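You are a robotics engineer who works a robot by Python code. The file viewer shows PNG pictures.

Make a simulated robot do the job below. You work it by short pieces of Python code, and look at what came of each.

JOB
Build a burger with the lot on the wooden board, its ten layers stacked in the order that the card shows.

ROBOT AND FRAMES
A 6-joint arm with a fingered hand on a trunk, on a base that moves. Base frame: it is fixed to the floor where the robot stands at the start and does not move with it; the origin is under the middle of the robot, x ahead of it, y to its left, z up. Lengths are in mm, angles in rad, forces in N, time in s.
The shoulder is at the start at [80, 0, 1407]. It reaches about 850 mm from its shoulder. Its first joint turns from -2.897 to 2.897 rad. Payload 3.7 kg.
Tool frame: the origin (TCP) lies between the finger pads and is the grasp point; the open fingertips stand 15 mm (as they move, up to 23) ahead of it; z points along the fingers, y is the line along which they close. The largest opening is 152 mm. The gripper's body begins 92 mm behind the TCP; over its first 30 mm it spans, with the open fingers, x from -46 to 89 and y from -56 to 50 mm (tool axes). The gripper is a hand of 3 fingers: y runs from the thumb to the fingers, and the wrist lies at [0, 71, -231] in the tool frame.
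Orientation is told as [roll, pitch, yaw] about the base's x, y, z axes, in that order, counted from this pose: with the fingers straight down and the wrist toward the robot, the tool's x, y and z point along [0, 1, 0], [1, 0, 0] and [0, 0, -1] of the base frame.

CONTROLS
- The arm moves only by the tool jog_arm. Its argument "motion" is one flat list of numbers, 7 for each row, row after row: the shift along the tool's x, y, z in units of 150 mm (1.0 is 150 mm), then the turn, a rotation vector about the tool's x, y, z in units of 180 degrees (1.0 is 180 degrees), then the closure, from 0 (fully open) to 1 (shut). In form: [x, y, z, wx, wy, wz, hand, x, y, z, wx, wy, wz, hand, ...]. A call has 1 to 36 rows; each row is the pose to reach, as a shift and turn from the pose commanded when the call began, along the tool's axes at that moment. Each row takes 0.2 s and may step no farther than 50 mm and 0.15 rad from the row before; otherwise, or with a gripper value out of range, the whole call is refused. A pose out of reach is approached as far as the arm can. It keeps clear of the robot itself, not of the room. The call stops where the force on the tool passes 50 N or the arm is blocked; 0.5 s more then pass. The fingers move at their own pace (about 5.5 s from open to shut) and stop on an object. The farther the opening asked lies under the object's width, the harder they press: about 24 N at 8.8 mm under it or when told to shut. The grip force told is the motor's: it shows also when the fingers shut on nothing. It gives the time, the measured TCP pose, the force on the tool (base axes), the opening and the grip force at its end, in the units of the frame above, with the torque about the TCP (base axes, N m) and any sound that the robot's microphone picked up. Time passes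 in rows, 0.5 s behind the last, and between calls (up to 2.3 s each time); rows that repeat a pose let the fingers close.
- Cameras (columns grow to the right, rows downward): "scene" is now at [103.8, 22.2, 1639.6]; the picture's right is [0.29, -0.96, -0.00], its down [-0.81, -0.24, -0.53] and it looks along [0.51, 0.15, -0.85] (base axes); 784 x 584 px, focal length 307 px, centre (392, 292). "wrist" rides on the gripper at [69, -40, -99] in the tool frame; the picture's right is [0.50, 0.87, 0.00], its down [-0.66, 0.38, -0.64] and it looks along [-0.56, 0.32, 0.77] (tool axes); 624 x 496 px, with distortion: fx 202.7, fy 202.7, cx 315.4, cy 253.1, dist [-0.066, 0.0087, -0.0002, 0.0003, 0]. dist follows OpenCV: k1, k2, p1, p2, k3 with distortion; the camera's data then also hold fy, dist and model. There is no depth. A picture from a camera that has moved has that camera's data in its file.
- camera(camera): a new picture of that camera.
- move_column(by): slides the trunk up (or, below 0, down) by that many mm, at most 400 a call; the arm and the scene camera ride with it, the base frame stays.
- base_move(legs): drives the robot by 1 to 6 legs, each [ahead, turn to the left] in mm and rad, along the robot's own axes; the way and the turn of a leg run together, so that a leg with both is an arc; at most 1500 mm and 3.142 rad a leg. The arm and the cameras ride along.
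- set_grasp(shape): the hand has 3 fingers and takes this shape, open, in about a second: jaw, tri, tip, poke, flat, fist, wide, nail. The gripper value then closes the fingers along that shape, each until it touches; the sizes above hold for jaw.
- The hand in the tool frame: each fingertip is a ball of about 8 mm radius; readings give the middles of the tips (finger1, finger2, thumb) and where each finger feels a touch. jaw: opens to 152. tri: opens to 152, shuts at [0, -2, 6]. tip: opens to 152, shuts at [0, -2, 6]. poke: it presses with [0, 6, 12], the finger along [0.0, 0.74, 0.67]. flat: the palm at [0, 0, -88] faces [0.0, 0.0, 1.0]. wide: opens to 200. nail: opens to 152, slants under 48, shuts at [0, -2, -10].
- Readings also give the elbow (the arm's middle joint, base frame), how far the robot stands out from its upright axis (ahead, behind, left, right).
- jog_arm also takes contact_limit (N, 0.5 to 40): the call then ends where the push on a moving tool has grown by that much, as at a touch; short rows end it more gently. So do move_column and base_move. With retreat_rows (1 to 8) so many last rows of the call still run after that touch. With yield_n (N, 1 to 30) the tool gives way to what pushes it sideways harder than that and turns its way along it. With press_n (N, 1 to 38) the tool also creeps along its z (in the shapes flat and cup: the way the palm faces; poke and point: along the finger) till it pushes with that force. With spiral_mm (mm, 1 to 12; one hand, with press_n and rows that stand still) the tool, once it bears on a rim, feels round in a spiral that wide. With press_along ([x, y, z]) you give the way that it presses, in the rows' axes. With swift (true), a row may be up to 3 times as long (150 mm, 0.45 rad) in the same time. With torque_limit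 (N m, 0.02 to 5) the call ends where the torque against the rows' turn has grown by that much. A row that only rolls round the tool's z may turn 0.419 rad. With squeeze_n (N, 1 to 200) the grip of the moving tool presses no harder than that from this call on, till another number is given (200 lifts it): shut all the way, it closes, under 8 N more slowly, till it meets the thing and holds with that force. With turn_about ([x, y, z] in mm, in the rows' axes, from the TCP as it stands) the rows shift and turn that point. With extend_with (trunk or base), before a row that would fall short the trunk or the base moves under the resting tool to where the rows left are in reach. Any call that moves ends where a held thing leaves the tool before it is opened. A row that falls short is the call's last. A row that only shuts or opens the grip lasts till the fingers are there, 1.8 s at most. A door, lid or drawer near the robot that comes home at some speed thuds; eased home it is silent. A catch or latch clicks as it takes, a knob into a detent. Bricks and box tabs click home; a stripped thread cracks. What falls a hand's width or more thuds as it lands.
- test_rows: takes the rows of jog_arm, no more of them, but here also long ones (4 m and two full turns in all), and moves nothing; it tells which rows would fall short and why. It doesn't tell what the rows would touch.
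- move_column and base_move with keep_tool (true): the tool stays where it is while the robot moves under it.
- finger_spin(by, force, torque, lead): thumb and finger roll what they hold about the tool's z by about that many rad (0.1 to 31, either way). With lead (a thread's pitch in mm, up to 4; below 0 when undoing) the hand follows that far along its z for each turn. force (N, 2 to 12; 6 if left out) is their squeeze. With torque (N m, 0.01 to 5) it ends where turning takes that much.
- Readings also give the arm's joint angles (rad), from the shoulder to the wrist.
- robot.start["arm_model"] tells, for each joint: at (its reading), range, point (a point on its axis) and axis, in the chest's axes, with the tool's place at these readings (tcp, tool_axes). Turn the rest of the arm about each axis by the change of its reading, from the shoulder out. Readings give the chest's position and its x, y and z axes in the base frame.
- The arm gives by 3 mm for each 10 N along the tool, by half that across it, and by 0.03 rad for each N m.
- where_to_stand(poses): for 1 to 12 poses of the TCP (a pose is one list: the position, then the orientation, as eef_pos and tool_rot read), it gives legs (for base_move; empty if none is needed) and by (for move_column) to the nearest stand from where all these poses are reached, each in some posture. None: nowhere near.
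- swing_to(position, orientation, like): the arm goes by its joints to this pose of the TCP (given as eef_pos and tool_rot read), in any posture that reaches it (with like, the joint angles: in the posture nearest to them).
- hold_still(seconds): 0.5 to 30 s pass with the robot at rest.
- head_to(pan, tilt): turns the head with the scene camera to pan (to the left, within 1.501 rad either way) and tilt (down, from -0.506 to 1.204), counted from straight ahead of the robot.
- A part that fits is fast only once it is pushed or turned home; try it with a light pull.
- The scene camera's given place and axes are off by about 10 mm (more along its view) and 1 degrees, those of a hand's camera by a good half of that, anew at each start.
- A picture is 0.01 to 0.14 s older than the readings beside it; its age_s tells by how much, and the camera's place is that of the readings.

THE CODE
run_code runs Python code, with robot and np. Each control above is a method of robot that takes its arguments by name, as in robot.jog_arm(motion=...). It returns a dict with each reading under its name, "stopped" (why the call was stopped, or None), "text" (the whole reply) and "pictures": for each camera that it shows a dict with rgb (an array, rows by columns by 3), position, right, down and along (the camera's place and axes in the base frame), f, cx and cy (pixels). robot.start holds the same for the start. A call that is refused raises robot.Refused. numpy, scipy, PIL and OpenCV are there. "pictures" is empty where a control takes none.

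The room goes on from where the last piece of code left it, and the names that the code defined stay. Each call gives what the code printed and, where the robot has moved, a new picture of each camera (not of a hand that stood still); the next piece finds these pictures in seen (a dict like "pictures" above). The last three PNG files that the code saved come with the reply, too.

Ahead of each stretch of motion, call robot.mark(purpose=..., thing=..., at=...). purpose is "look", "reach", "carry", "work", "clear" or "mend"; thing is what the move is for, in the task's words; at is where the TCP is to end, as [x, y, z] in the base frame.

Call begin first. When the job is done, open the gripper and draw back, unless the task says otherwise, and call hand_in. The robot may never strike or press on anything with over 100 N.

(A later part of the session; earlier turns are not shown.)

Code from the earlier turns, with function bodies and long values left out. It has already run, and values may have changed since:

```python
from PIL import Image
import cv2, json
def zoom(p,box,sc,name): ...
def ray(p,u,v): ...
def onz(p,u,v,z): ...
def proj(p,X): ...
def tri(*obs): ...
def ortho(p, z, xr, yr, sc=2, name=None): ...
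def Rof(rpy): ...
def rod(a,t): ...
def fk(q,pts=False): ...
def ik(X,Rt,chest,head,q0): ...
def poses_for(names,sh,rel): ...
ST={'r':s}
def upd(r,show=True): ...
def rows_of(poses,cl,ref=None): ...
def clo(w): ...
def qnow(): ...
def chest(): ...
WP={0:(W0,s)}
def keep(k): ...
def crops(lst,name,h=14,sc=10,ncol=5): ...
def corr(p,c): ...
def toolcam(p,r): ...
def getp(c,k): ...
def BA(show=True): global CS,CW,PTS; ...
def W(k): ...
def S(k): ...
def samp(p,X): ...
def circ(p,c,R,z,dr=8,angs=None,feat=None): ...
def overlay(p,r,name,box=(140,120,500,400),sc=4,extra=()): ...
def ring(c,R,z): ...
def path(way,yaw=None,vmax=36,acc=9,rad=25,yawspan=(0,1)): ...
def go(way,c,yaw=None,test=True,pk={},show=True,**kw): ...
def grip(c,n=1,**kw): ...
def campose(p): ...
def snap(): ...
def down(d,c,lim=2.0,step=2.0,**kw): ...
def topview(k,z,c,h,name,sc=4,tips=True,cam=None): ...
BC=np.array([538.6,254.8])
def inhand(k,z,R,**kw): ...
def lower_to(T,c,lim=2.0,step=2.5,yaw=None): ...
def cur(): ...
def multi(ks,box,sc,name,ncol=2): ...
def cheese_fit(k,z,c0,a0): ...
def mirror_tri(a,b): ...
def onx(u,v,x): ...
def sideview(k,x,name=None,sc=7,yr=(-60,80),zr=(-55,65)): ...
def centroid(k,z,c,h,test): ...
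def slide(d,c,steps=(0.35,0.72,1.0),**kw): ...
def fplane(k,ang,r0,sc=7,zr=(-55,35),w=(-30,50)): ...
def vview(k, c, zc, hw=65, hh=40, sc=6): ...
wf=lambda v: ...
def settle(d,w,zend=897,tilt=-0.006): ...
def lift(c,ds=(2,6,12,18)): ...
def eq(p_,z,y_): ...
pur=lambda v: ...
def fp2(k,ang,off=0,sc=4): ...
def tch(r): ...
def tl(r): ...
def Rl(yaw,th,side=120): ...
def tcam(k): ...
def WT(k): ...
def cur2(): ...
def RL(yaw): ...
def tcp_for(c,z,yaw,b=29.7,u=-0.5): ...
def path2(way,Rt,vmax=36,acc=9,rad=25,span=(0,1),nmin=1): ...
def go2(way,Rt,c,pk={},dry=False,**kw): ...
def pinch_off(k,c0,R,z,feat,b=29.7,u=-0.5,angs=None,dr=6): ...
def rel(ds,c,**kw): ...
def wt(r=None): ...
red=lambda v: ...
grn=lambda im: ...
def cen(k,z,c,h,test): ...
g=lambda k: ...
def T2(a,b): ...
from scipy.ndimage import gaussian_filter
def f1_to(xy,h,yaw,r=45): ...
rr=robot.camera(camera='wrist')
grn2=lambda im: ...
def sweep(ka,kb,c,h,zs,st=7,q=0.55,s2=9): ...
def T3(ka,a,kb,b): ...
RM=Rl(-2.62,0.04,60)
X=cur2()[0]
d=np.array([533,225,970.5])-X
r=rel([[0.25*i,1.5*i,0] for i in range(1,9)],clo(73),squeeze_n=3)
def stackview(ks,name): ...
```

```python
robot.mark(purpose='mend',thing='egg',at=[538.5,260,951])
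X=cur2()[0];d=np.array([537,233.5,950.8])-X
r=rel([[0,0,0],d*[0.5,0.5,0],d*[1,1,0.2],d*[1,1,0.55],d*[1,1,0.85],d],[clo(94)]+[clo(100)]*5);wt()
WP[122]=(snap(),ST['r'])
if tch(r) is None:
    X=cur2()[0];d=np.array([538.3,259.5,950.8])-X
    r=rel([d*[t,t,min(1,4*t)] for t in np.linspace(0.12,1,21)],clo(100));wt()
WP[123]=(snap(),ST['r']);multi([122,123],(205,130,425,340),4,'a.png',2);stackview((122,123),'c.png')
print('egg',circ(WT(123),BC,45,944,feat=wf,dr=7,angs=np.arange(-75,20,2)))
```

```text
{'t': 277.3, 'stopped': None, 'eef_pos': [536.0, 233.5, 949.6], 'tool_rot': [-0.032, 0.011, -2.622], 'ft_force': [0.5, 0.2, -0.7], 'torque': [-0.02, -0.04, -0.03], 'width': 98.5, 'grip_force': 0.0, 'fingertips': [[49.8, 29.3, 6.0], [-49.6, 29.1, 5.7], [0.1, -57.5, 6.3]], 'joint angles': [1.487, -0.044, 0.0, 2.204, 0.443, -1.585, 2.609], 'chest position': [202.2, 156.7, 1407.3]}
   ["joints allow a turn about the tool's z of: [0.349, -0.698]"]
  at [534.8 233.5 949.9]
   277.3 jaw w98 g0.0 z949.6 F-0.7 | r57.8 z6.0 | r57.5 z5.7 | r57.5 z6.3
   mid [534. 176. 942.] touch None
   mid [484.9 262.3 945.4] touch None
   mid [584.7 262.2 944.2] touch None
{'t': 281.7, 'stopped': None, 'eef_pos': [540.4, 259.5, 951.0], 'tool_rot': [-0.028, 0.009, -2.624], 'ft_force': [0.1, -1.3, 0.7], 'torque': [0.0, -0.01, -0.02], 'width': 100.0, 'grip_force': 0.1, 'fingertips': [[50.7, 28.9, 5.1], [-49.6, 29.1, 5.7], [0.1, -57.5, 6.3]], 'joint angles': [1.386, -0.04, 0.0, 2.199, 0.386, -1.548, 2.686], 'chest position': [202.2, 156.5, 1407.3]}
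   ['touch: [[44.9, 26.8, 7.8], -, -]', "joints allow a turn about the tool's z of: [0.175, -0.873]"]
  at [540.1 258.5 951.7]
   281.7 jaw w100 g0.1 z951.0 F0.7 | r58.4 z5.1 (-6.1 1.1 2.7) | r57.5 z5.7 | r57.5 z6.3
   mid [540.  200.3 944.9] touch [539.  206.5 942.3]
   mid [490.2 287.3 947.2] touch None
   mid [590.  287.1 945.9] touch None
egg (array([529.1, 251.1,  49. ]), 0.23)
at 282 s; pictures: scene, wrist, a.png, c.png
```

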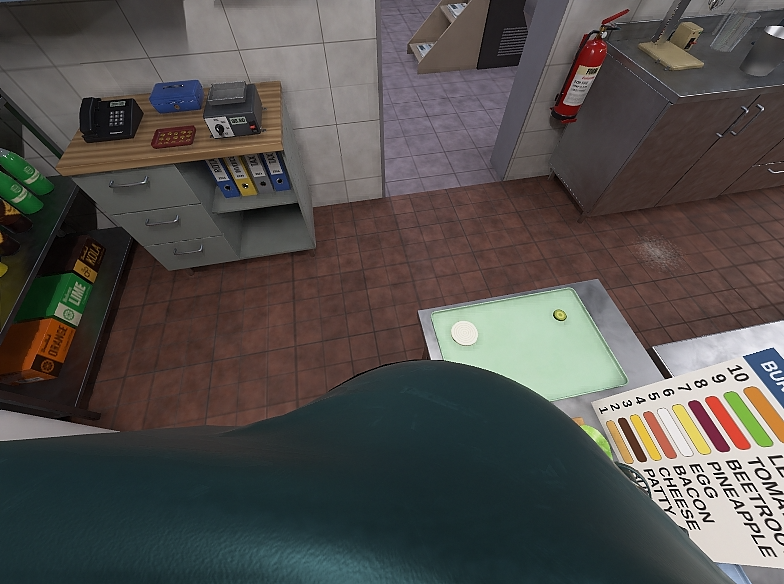

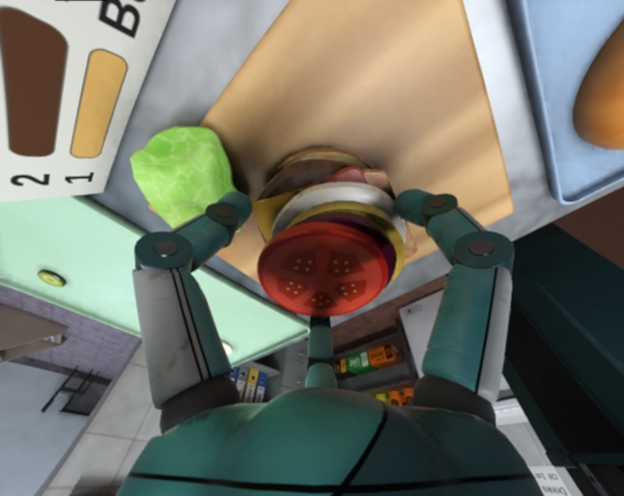

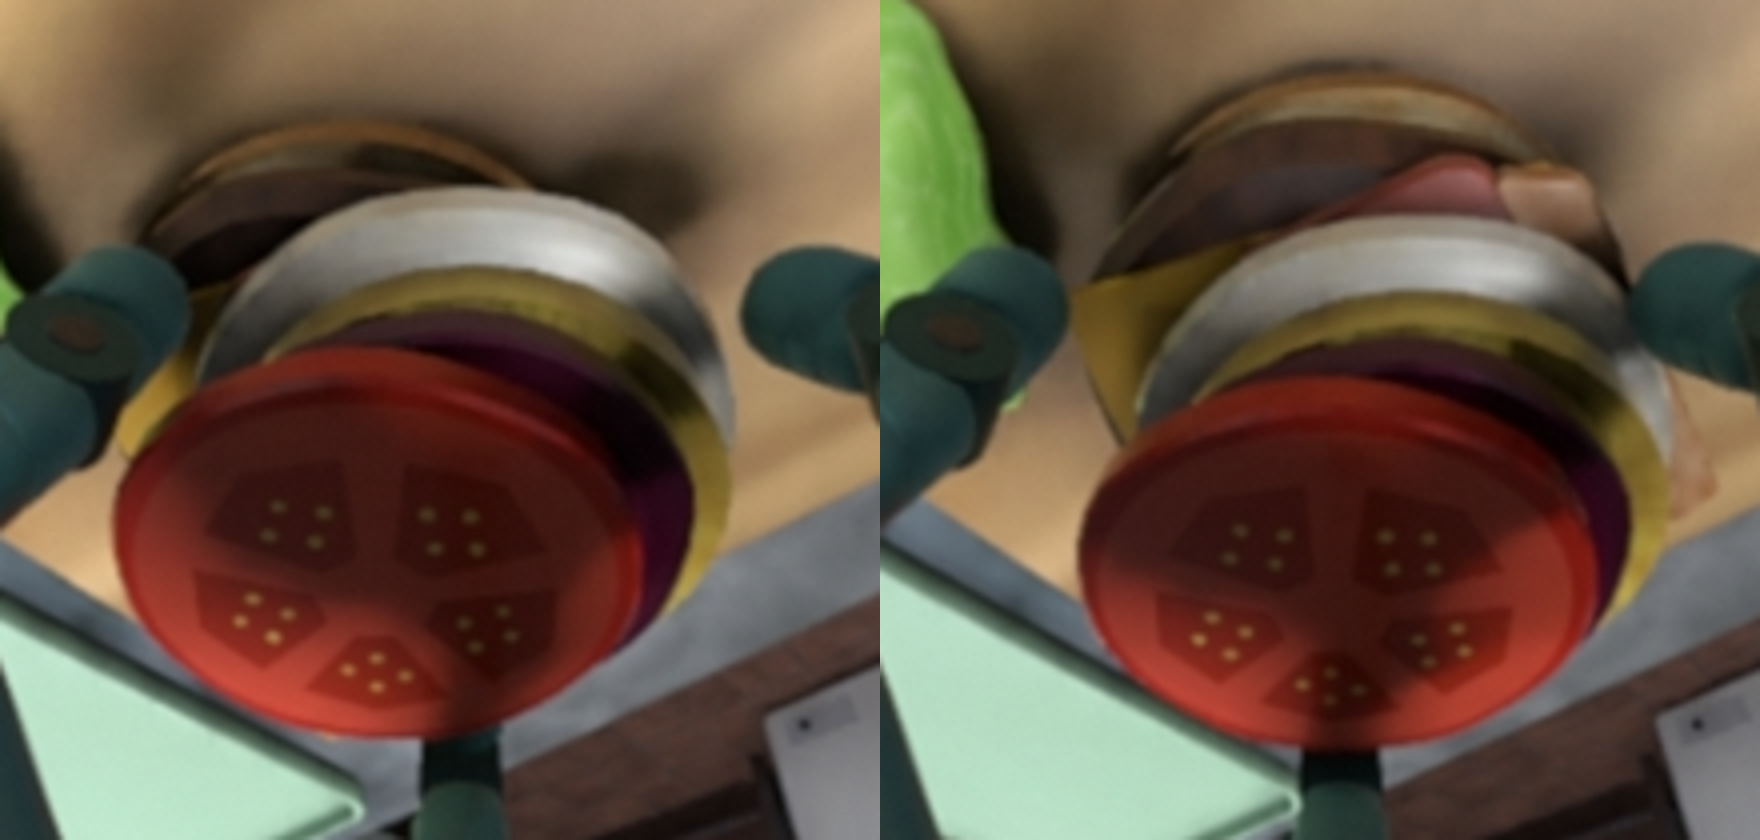

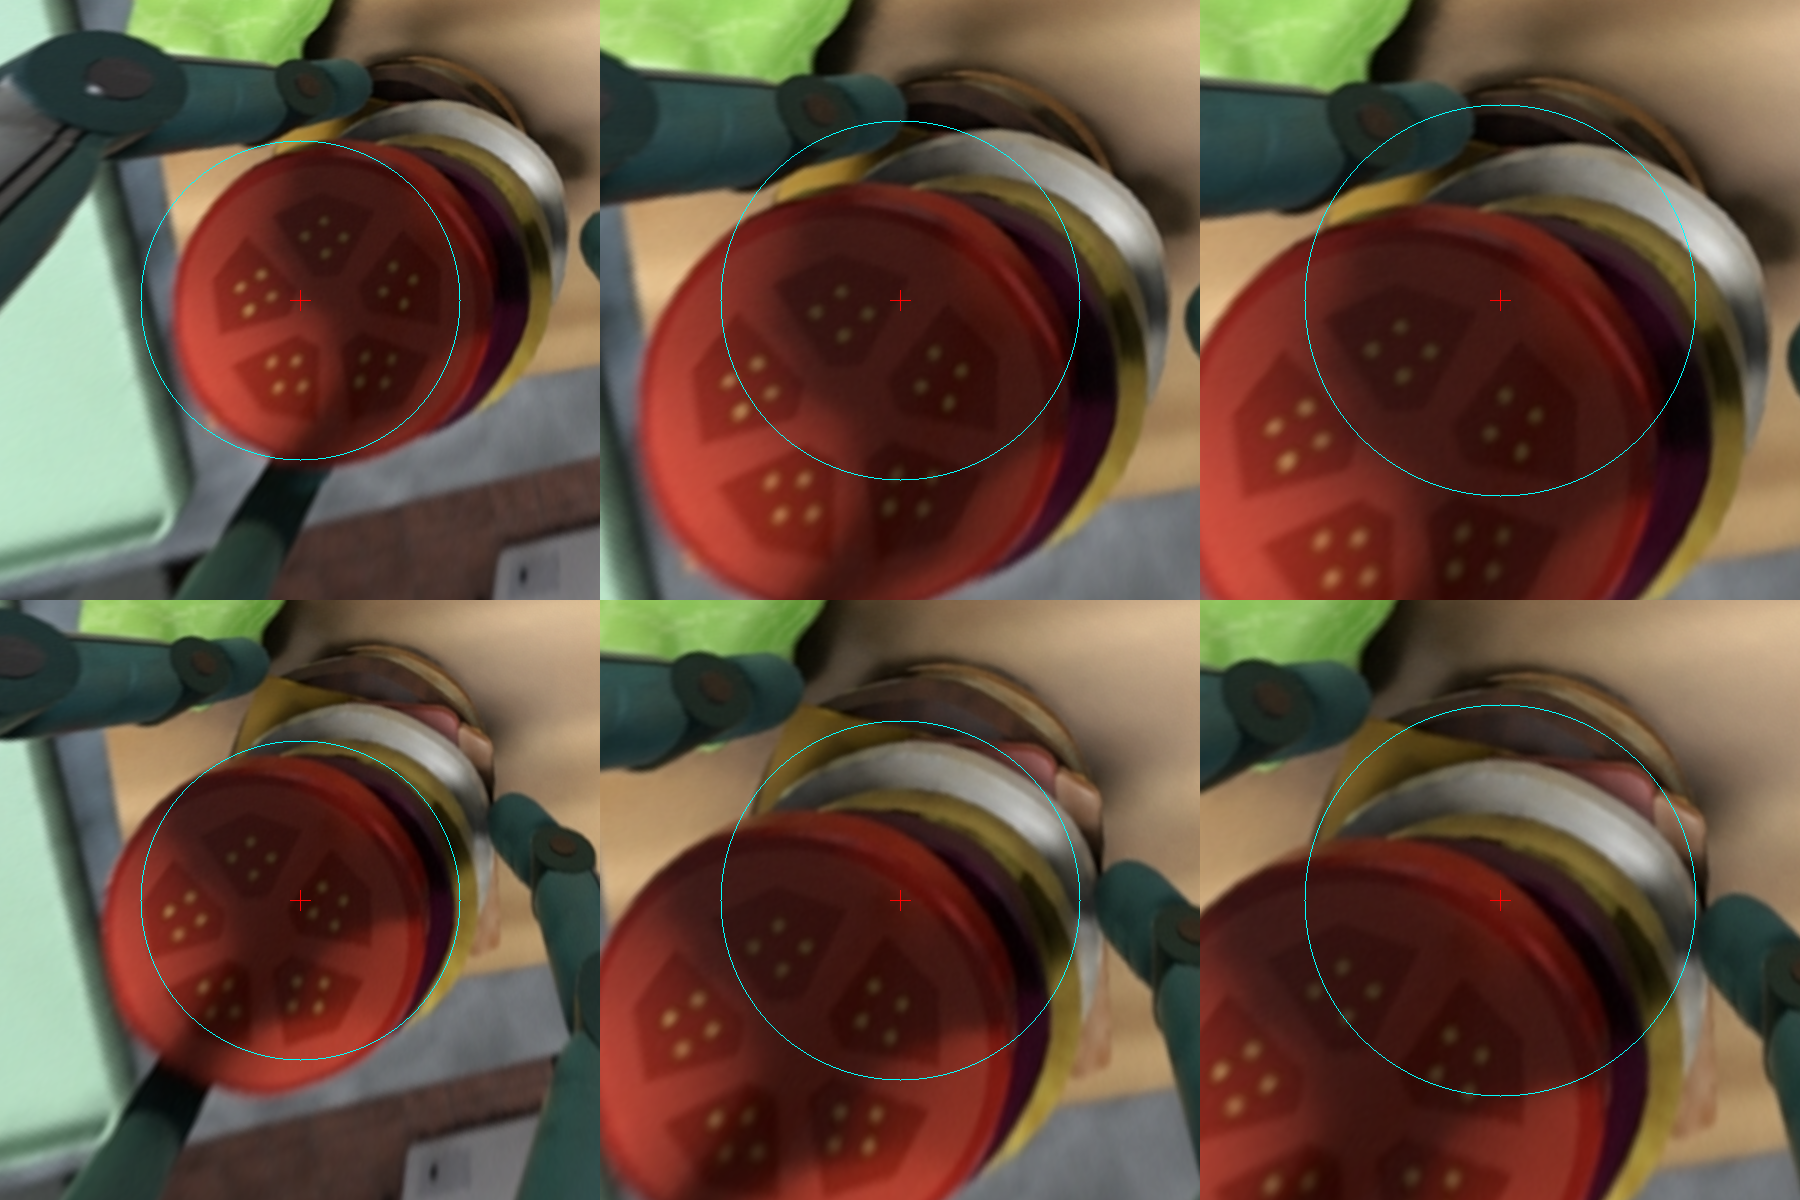

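```python
keep(124)
row=[topview(k,935.5,BC,75,None,5,cam=WT(k)) for k in (56,124)]
for im in row:
    for g_ in range(-60,61,20): cv2.line(im,(375+g_*5,0),(375+g_*5,750),(0,255,255),1);cv2.line(im,(0,375+g_*5),(750,375+g_*5),(0,255,255),1)
Image.fromarray(np.hstack(row)).save('c.png')
Image.fromarray(np.hstack([vview(k,BC,925,hw=70,hh=55,sc=5) for k in (82,94)])).save('a.png')
```

```text
at 282 s; pictures: c.png, a.png
```

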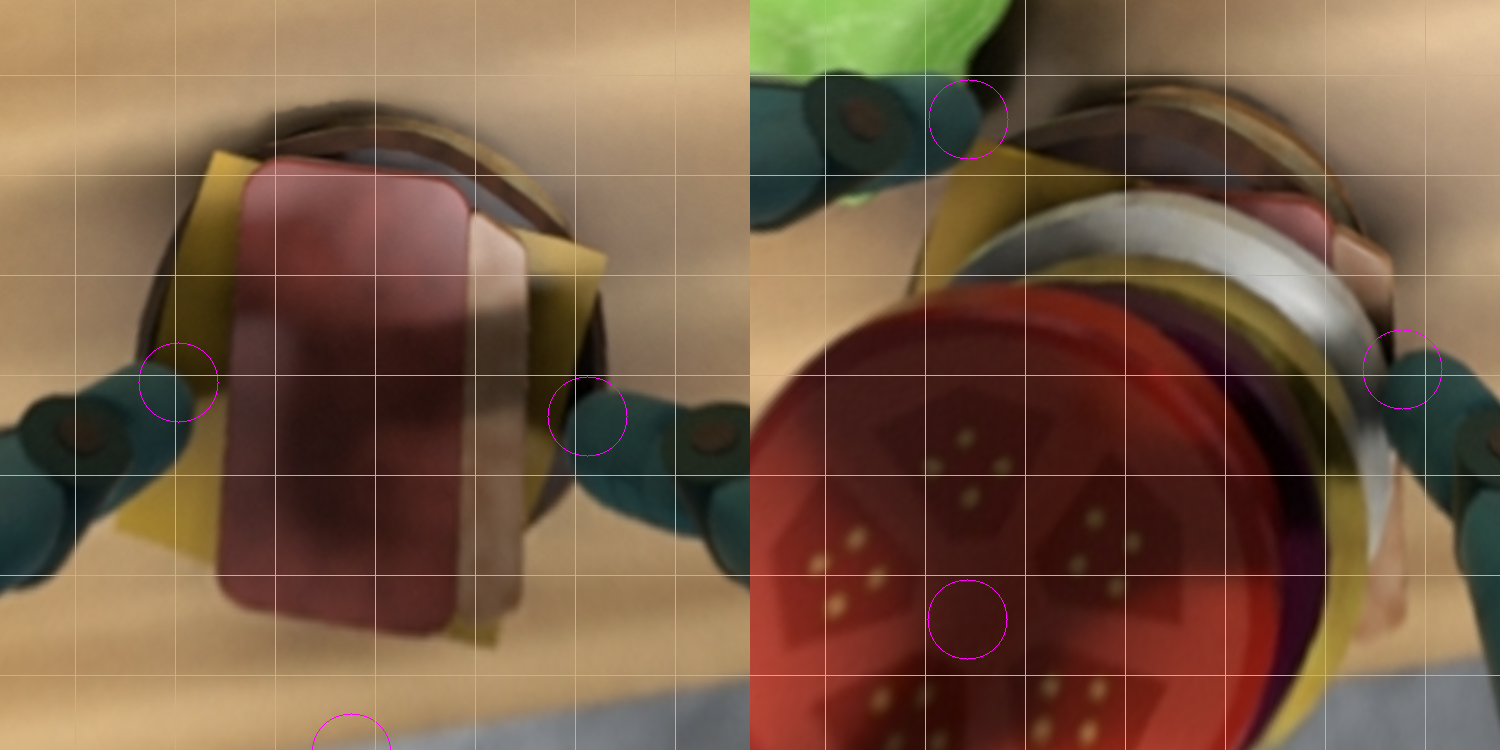

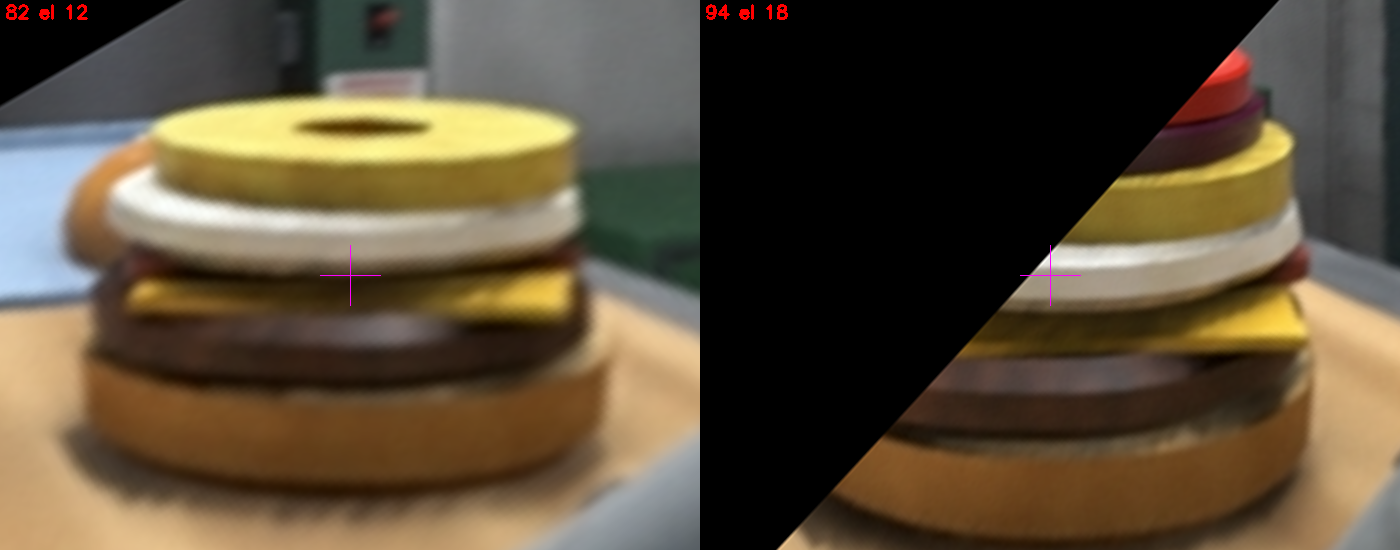

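```python
def rel2(P,c,**kw):
    ref=cur2()
    r=upd(robot.jog_arm(motion=rows_of(P,c,ref=ref),**kw));print('  at',cur2()[0].round(1));print('  ',tl(r));return r
robot.mark(purpose='mend',thing='egg',at=[532.5,251,948])
X=cur2()[0];T=np.array([532.7,251,948.2])
P=[(X+(T-X)*t,Rl(-2.62,0.03-0.045*t,60)) for t in (0.25,0.5,0.75,1,1,1,1)]
r=rel2(P,[clo(w) for w in (97,94,91,88,76,76,76)],squeeze_n=6);wt()
WP[125]=(snap(),ST['r']);multi([124,125],(205,130,425,340),4,'a.png',2)
```

```text
{'t': 289.0, 'stopped': None, 'eef_pos': [533.5, 251.4, 947.9], 'tool_rot': [0.009, -0.002, -2.621], 'ft_force': [0.1, -2.2, 1.5], 'torque': [-0.1, 0.04, 0.01], 'width': 81.0, 'grip_force': 6.2, 'fingertips': [[49.4, 27.5, 6.1], [-40.8, 23.3, 6.3], [0.1, -45.7, 6.4]], 'joint angles': [1.382, -0.066, 0.0, 2.22, 0.353, -1.543, 2.66], 'chest position': [201.4, 154.7, 1405.5]}
   ['mean force: [0.37, -2.66, 2.28]', 'touch: [[46.8, 30.0, 12.1], [-33.7, 23.4, 6.1], -]', "joints allow a turn about the tool's z of: [0.175, -0.873]"]
  at [532.6 251.1 948.2]
   289.0 jaw w81 g6.2 z947.9 F1.5 | r56.5 z6.1 (-1.0 3.5 6.0) | r47.0 z6.3 (-6.1 -3.6 -0.2) | r45.7 z6.4
   mid [533.4 194.5 942.5] touch [529.9 195.5 936.5]
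   mid [492.1 274.8 941.6] touch [495.6 268.6 941.8]
   mid [572.3 273.7 941.7] touch None
at 289 s; pictures: scene, wrist, a.png
```

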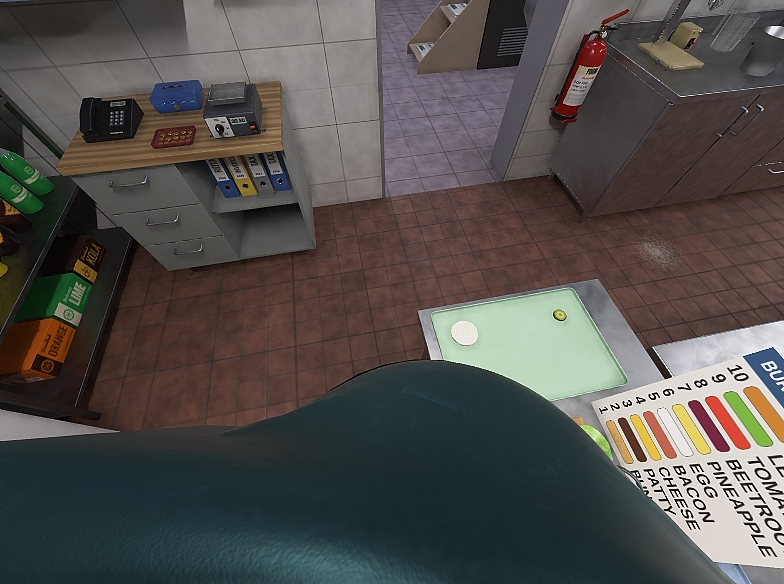

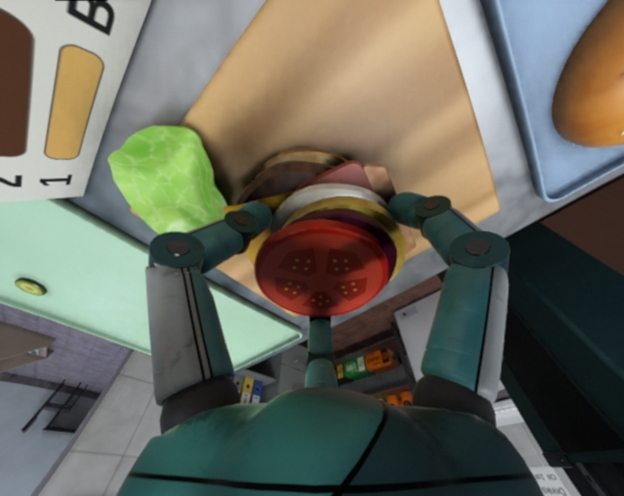

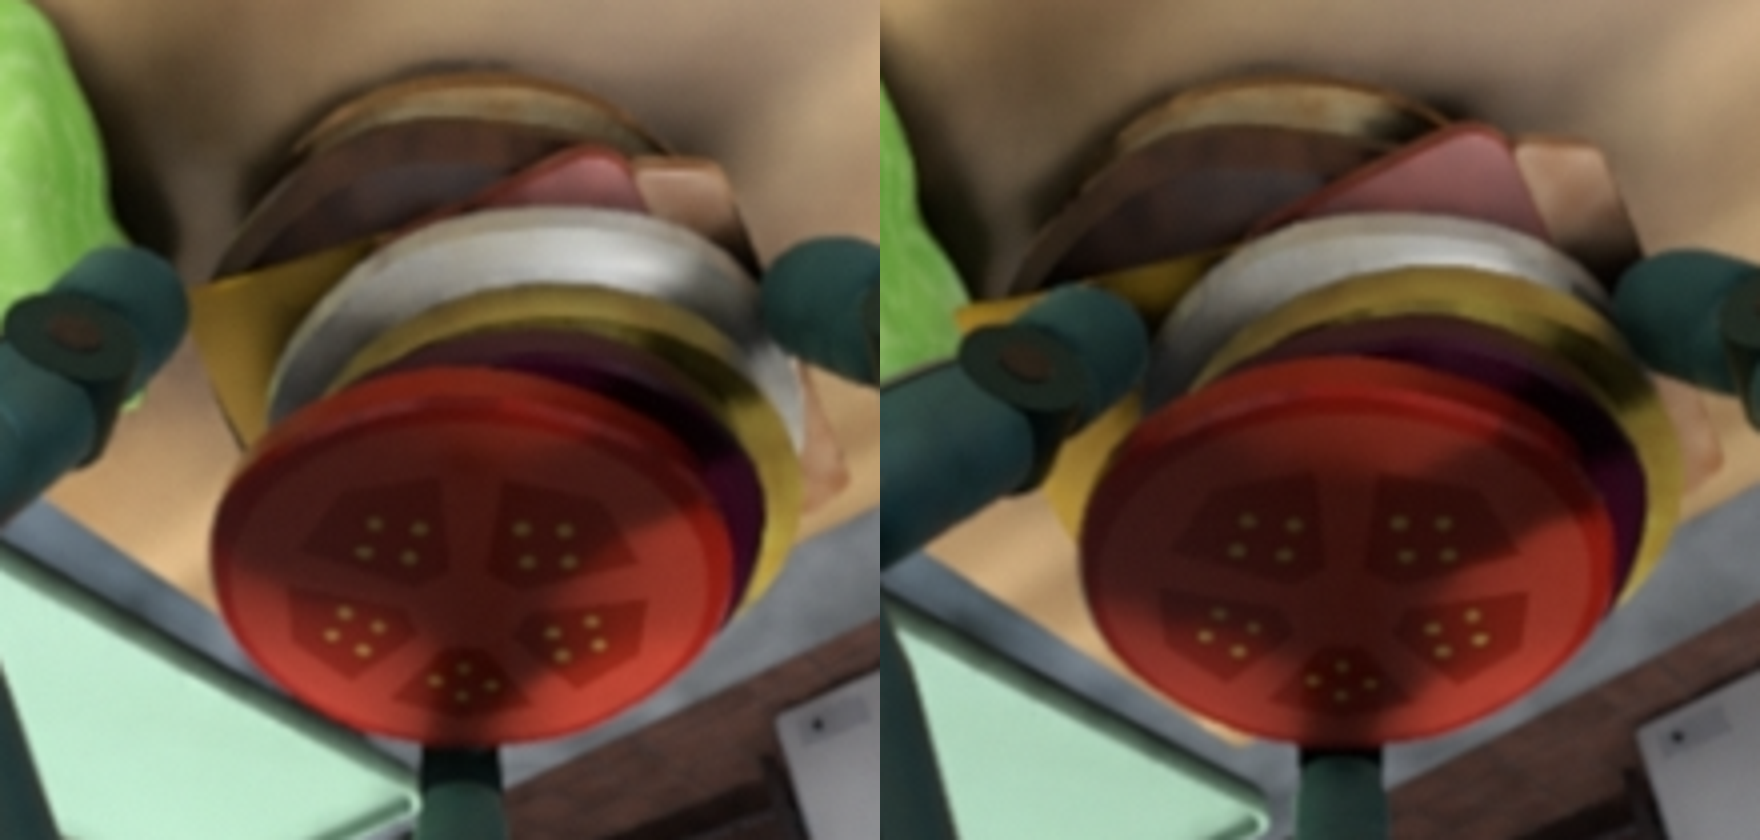

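```python
keep(126);rr=robot.camera(camera='wrist');WP[127]=(rr['pictures']['wrist'],ST['r'])
def gridview(kz,name,h=75,sc=4,ncol=3):
    row=[topview(k,z,BC,h,None,sc,cam=WT(k)) for k,z in kz];n=h*sc
    for im in row:
        for g_ in range(-60,61,20): cv2.line(im,(n+g_*sc,0),(n+g_*sc,2*n),(0,255,255),1);cv2.line(im,(0,n+g_*sc),(2*n,n+g_*sc),(0,255,255),1)
    Image.fromarray(np.vstack([np.hstack(row[i:i+ncol]) for i in range(0,len(row),ncol)])).save(name)
gridview([(124,935.5),(124,942),(124,972.3),(127,935.5),(127,942),(127,972.3)],'c.png')
for k in (124,125,127): print(k,circ(WT(k),(529,261),40,972.3,feat=red,dr=8,angs=np.arange(60,230,3)))
```

```text
124 (array([528.9, 262.6,  39.5]), 0.3)
125 (array([528.3, 252.4,  39.1]), 0.18)
127 (array([528.4, 252.4,  39.1]), 0.2)
at 289 s; pictures: c.png
```

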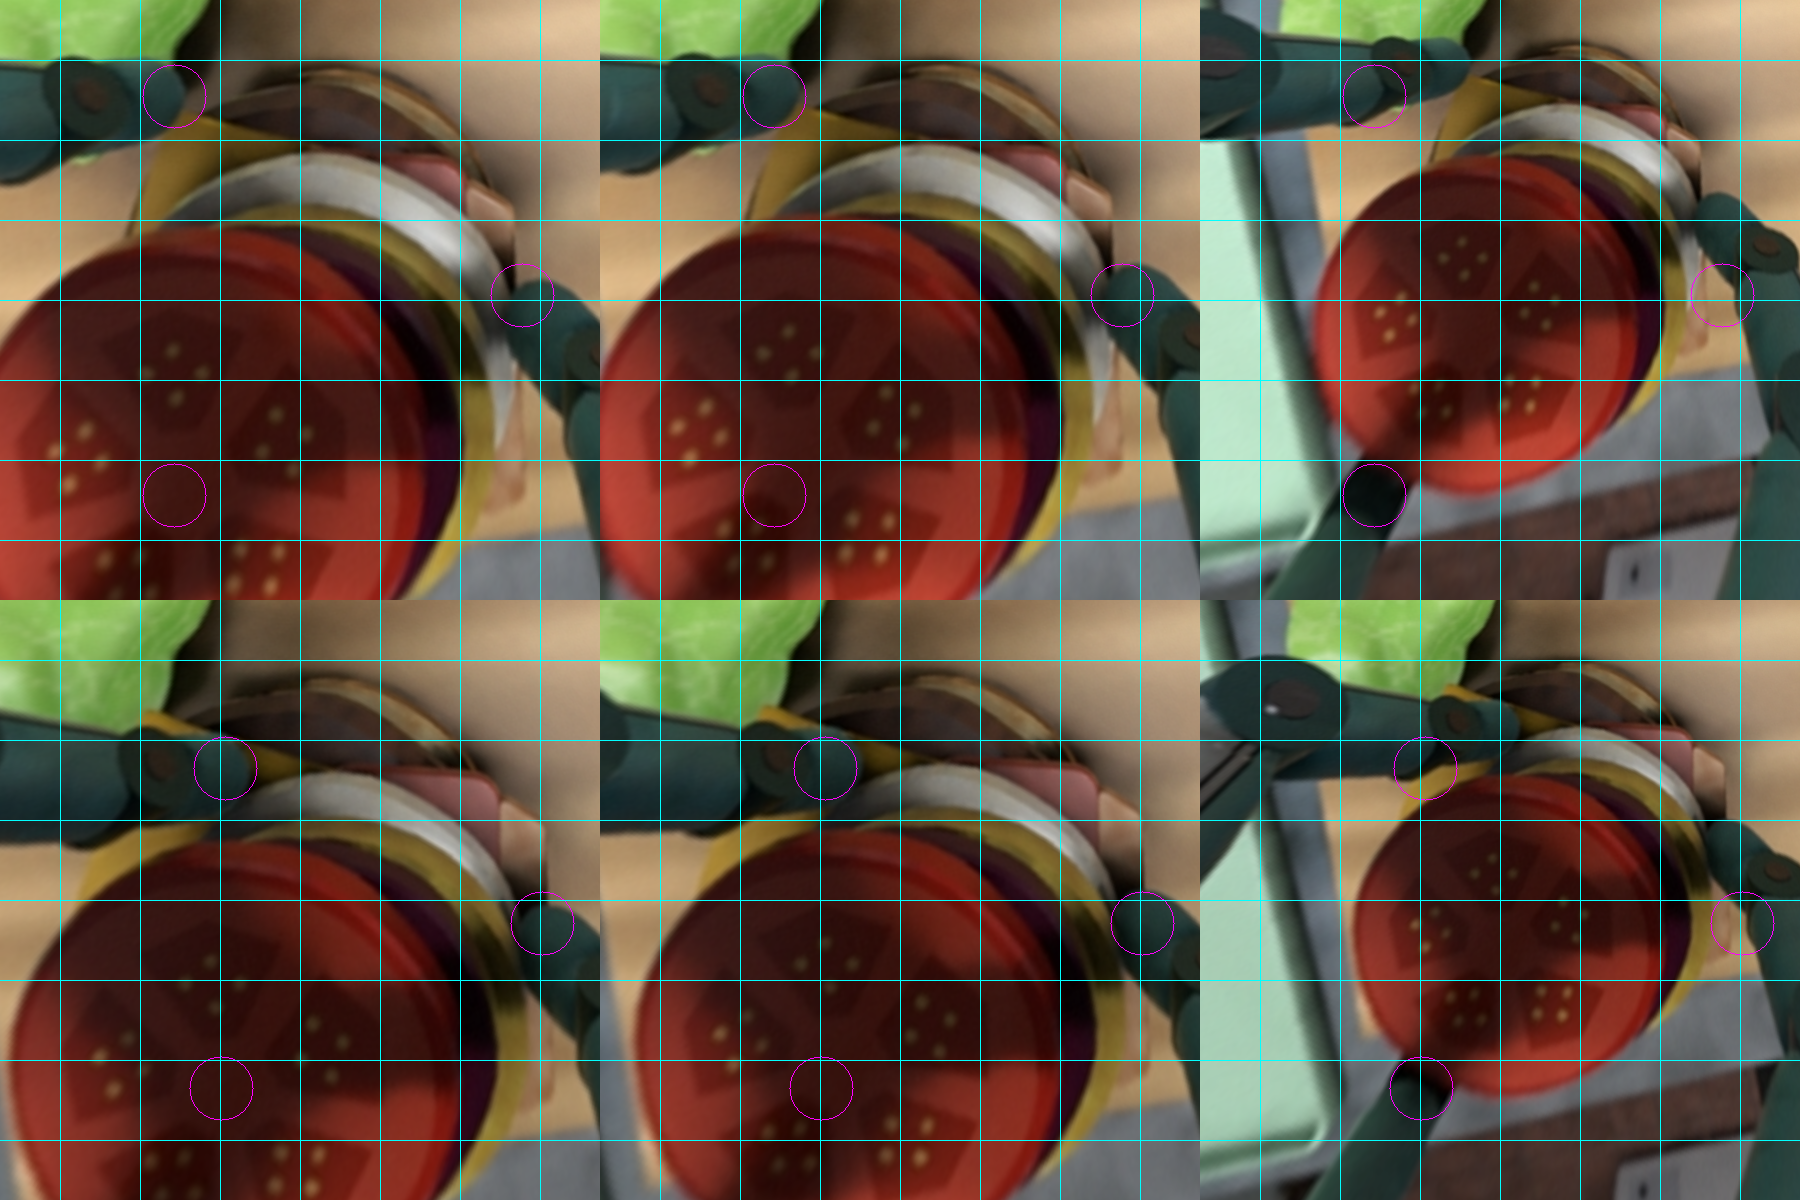

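```python
robot.mark(purpose='mend',thing='egg',at=[532.6,251,955])
r=rel([[0,0,1.5],[0,0,4],[0,0,7]],clo(70));wt()
WP[128]=(snap(),ST['r']);multi([127,128],(205,130,425,340),4,'a.png',2)
dz=campose(WP[128][0])[0][2]-campose(WP[127][0])[0][2];print(dz)
gridview([(127,934),(127,942),(127,972.3),(128,934),(128,942+dz),(128,972.3+dz)],'c.png')
print(circ(WT(128),(529,253),40,972.3+dz,feat=red,dr=8,angs=np.arange(60,230,3)))
```

```text
{'t': 290.1, 'stopped': None, 'eef_pos': [531.5, 253.1, 953.1], 'tool_rot': [0.005, -0.001, -2.621], 'ft_force': [0.1, -0.1, -2.4], 'torque': [-0.01, -0.05, 0.01], 'width': 80.2, 'grip_force': 6.1, 'fingertips': [[46.5, 26.0, 6.5], [-41.9, 23.8, 5.1], [0.1, -45.7, 6.4]], 'joint angles': [1.381, -0.061, 0.0, 2.239, 0.354, -1.564, 2.674], 'chest position': [201.5, 155.2, 1405.5]}
   ['touch: [[39.6, 25.6, 8.4], [-36.0, 23.0, 7.0], -]', "joints allow a turn about the tool's z of: [0.175, -0.873]"]
  at [531.8 252.4 954. ]
   290.1 jaw w80 g6.1 z953.1 F-2.4 | r53.3 z6.5 (-6.2 3.1 1.9) | r48.2 z5.1 (-5.5 -2.3 1.9) | r45.7 z6.4
   mid [532.4 199.1 947.7] touch [529.3 205.3 945.8]
   mid [490.3 276.9 948.7] touch [494.  272.2 946.8]
   mid [571.5 275.  947.6] touch None
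6.296364503857035
(array([528.2, 255.4,  37.4]), 0.47)
at 291 s; pictures: scene, wrist, a.png, c.png
```

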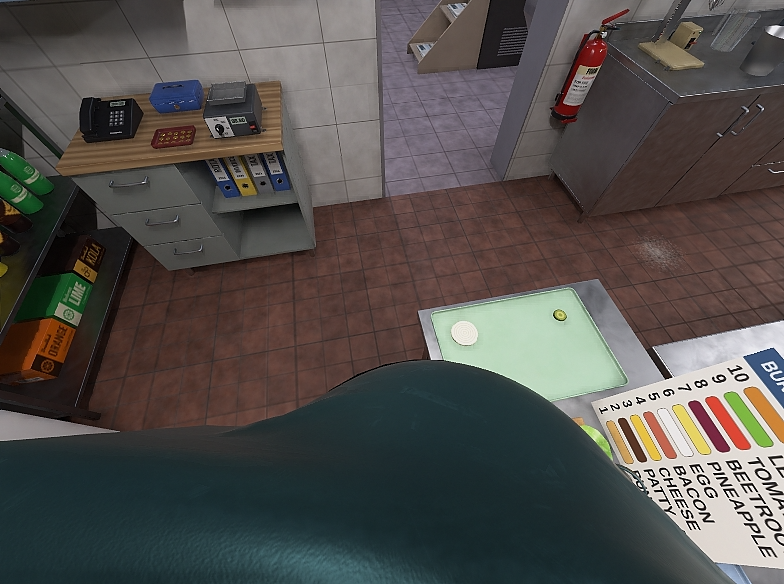

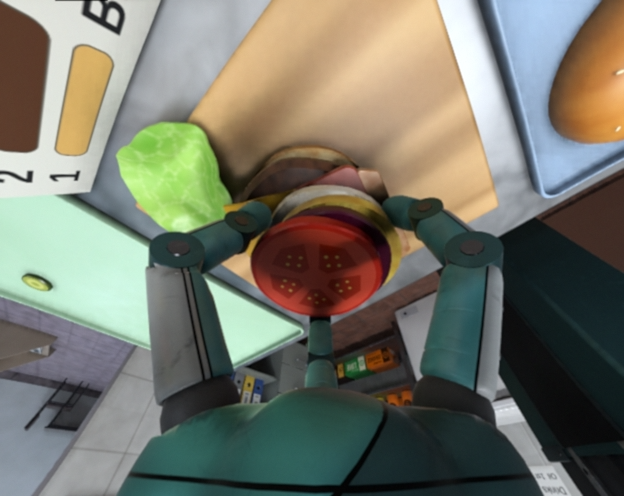

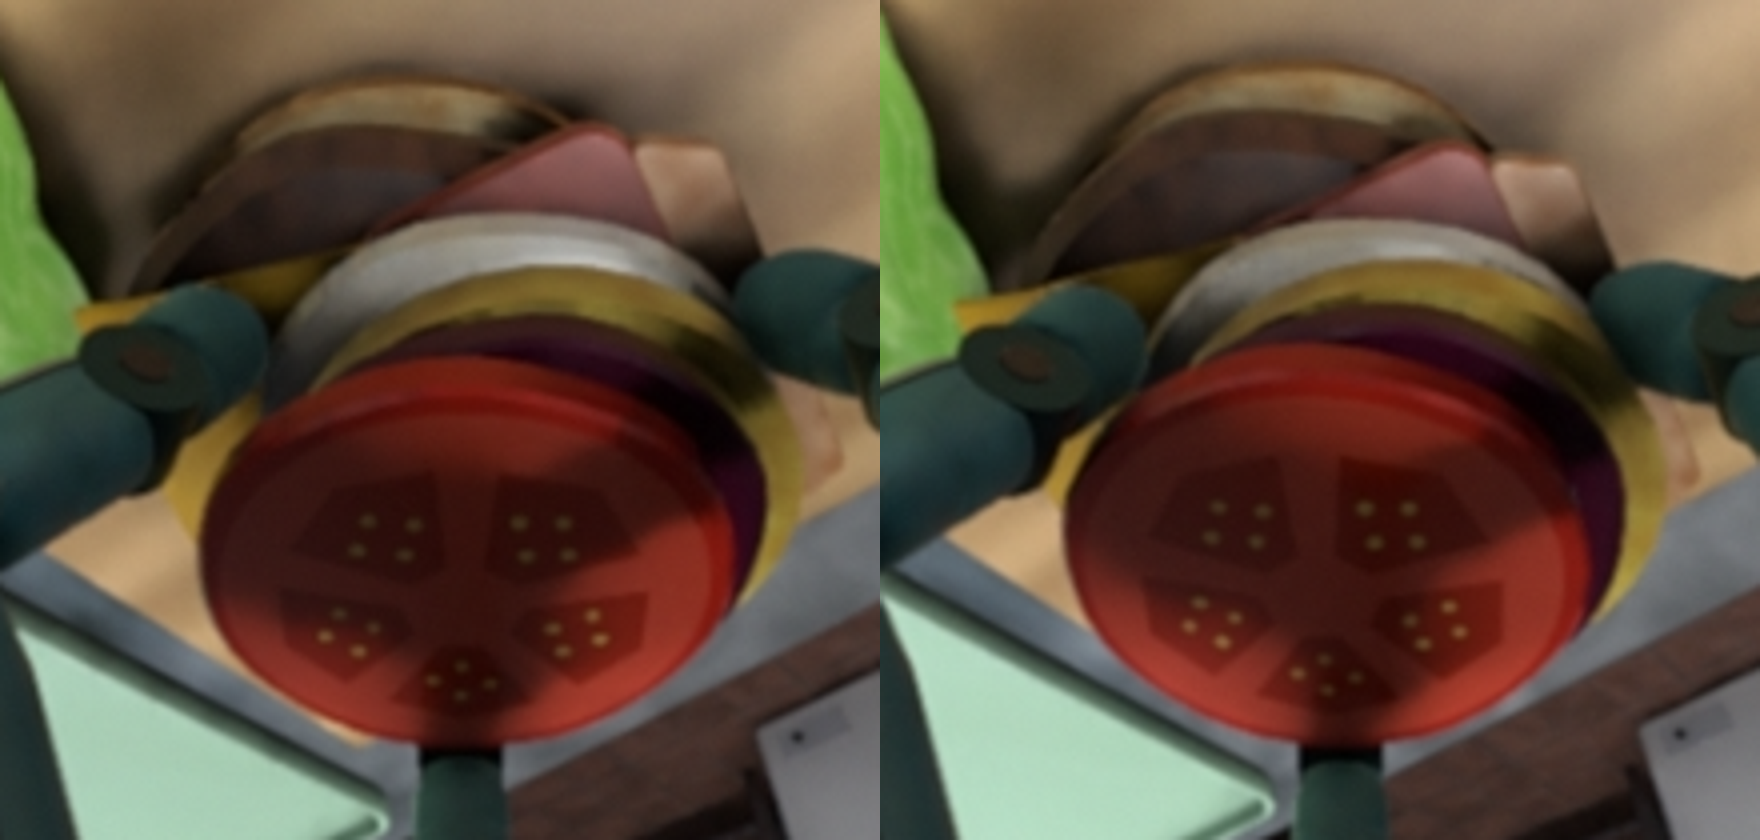

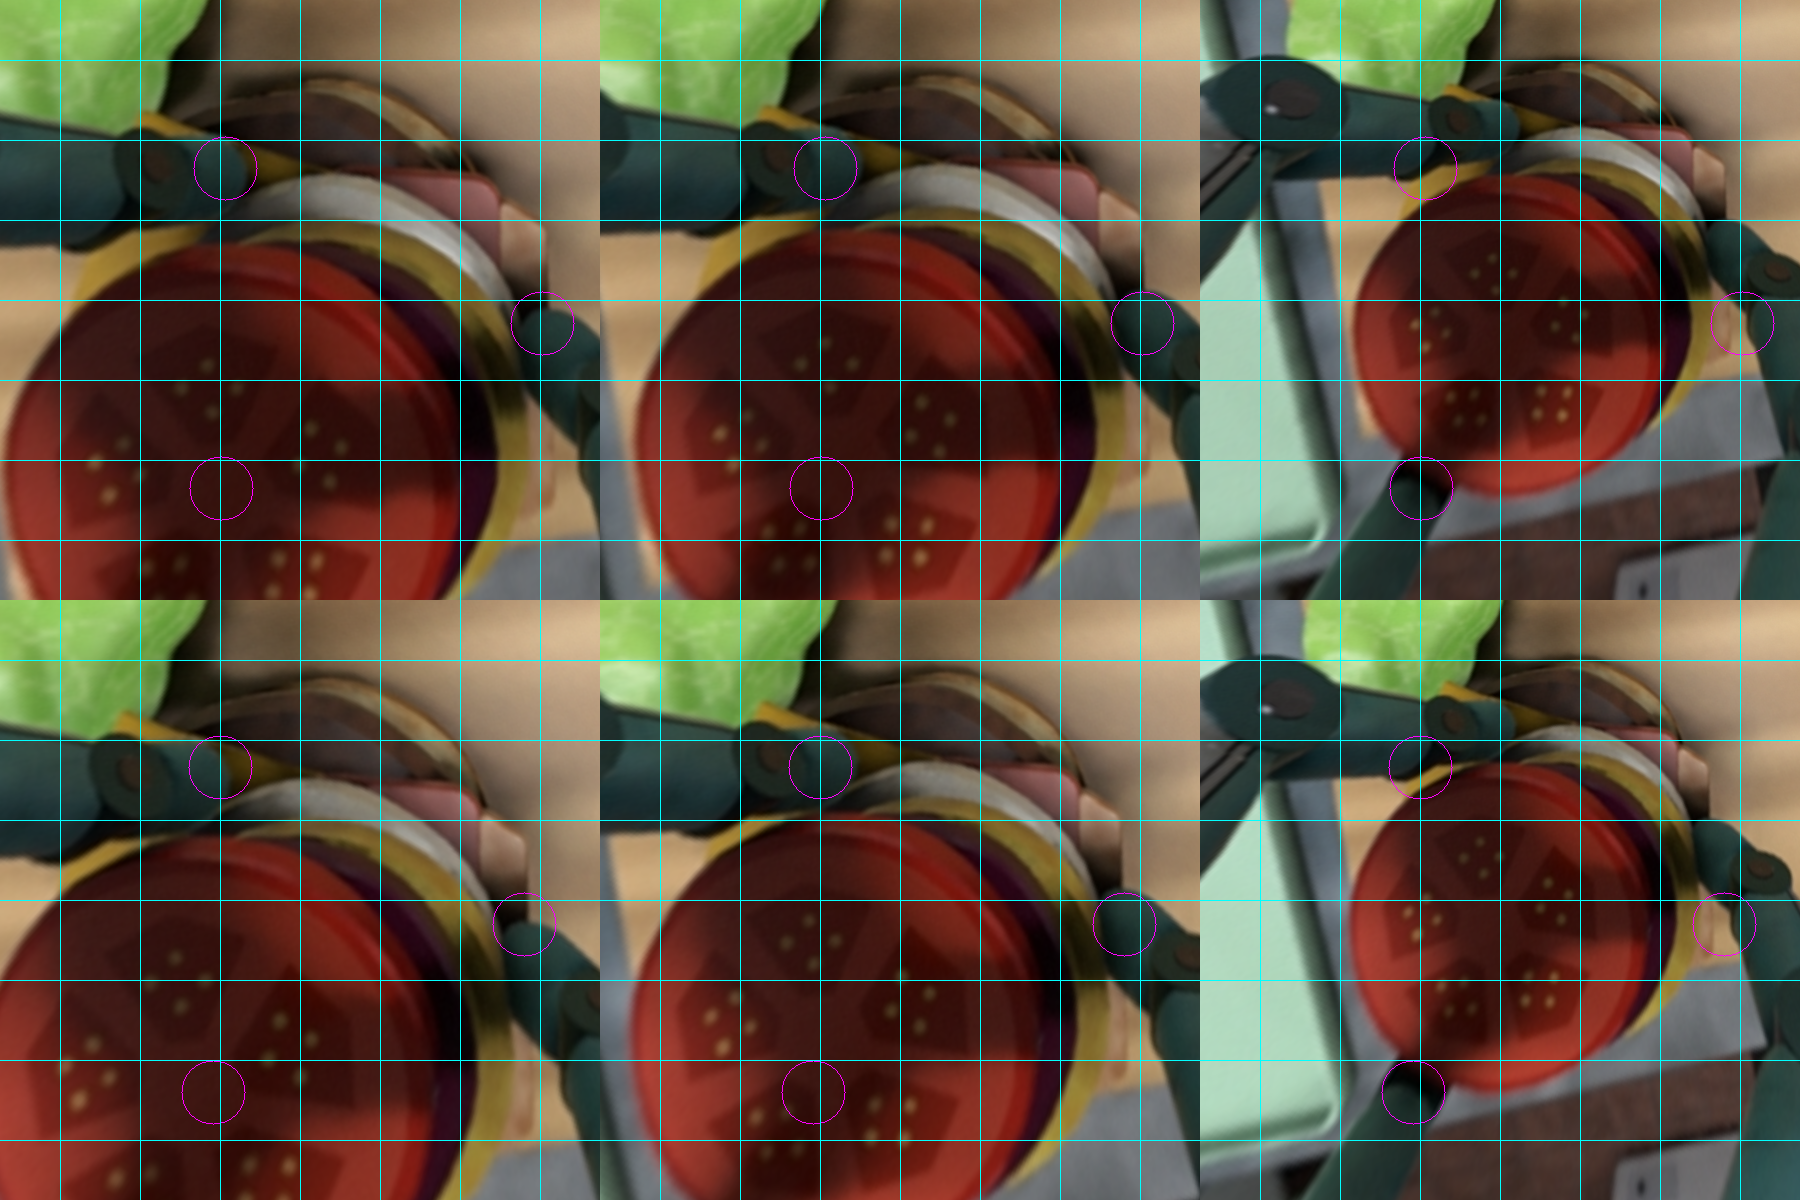

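```python
keep(129)
r=rel([[0,0,3],[0,0,7],[0,0,10]],clo(70));wt()
WP[130]=(snap(),ST['r']);multi([129,130],(205,130,425,340),4,'a.png',2)
dz2=campose(WP[130][0])[0][2]-campose(WP[127][0])[0][2];print(dz2)
gridview([(129,931),(129,942+dz),(129,970+dz),(130,931),(130,942+dz2),(130,970+dz2)],'c.png')
print(circ(WT(130),(529,253),40,970+dz2,feat=red,dr=8,angs=np.arange(60,230,3)))
print([onz(WT(92),u,v,896)[:2].round(0) for u,v in ((92,183),(344,52),(232,318))],onz(WT(93),391,237,896)[:2].round(0))
```

```text
{'t': 294.0, 'stopped': None, 'eef_pos': [532.3, 253.2, 964.5], 'tool_rot': [0.006, 0.001, -2.621], 'ft_force': [0.1, 0.0, -0.7], 'torque': [-0.04, -0.01, 0.0], 'width': 78.9, 'grip_force': 6.1, 'fingertips': [[44.4, 25.4, 5.9], [-41.9, 23.8, 5.1], [0.1, -45.7, 6.4]], 'joint angles': [1.381, -0.044, 0.0, 2.267, 0.354, -1.606, 2.688], 'chest position': [202.5, 156.3, 1407.6]}
   ['touch: [[37.9, 23.7, 7.2], [-34.4, 23.5, 6.4], -]', "joints allow a turn about the tool's z of: [0.175, -0.698]"]
  at [532.6 252.9 964.9]
   294.0 jaw w79 g6.1 z964.5 F-0.7 | r51.2 z5.9 (-6.5 1.8 1.3) | r48.2 z5.1 (-6.6 -3.5 1.3) | r45.7 z6.4
   mid [532.7 201.7 959.2] touch [530.9 208.2 957.9]
   mid [491.2 277.4 959.5] touch [495.2 271.  958.3]
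   mid [572.3 275.5 958.5] touch None
16.753631842068444
(array([519.3, 258.8,  31.9]), 1.03)
[array([622., 395.]), array([666., 142.]), array([417., 357.])] [454. 108.]
at 294 s; pictures: scene, wrist, a.png, c.png
```

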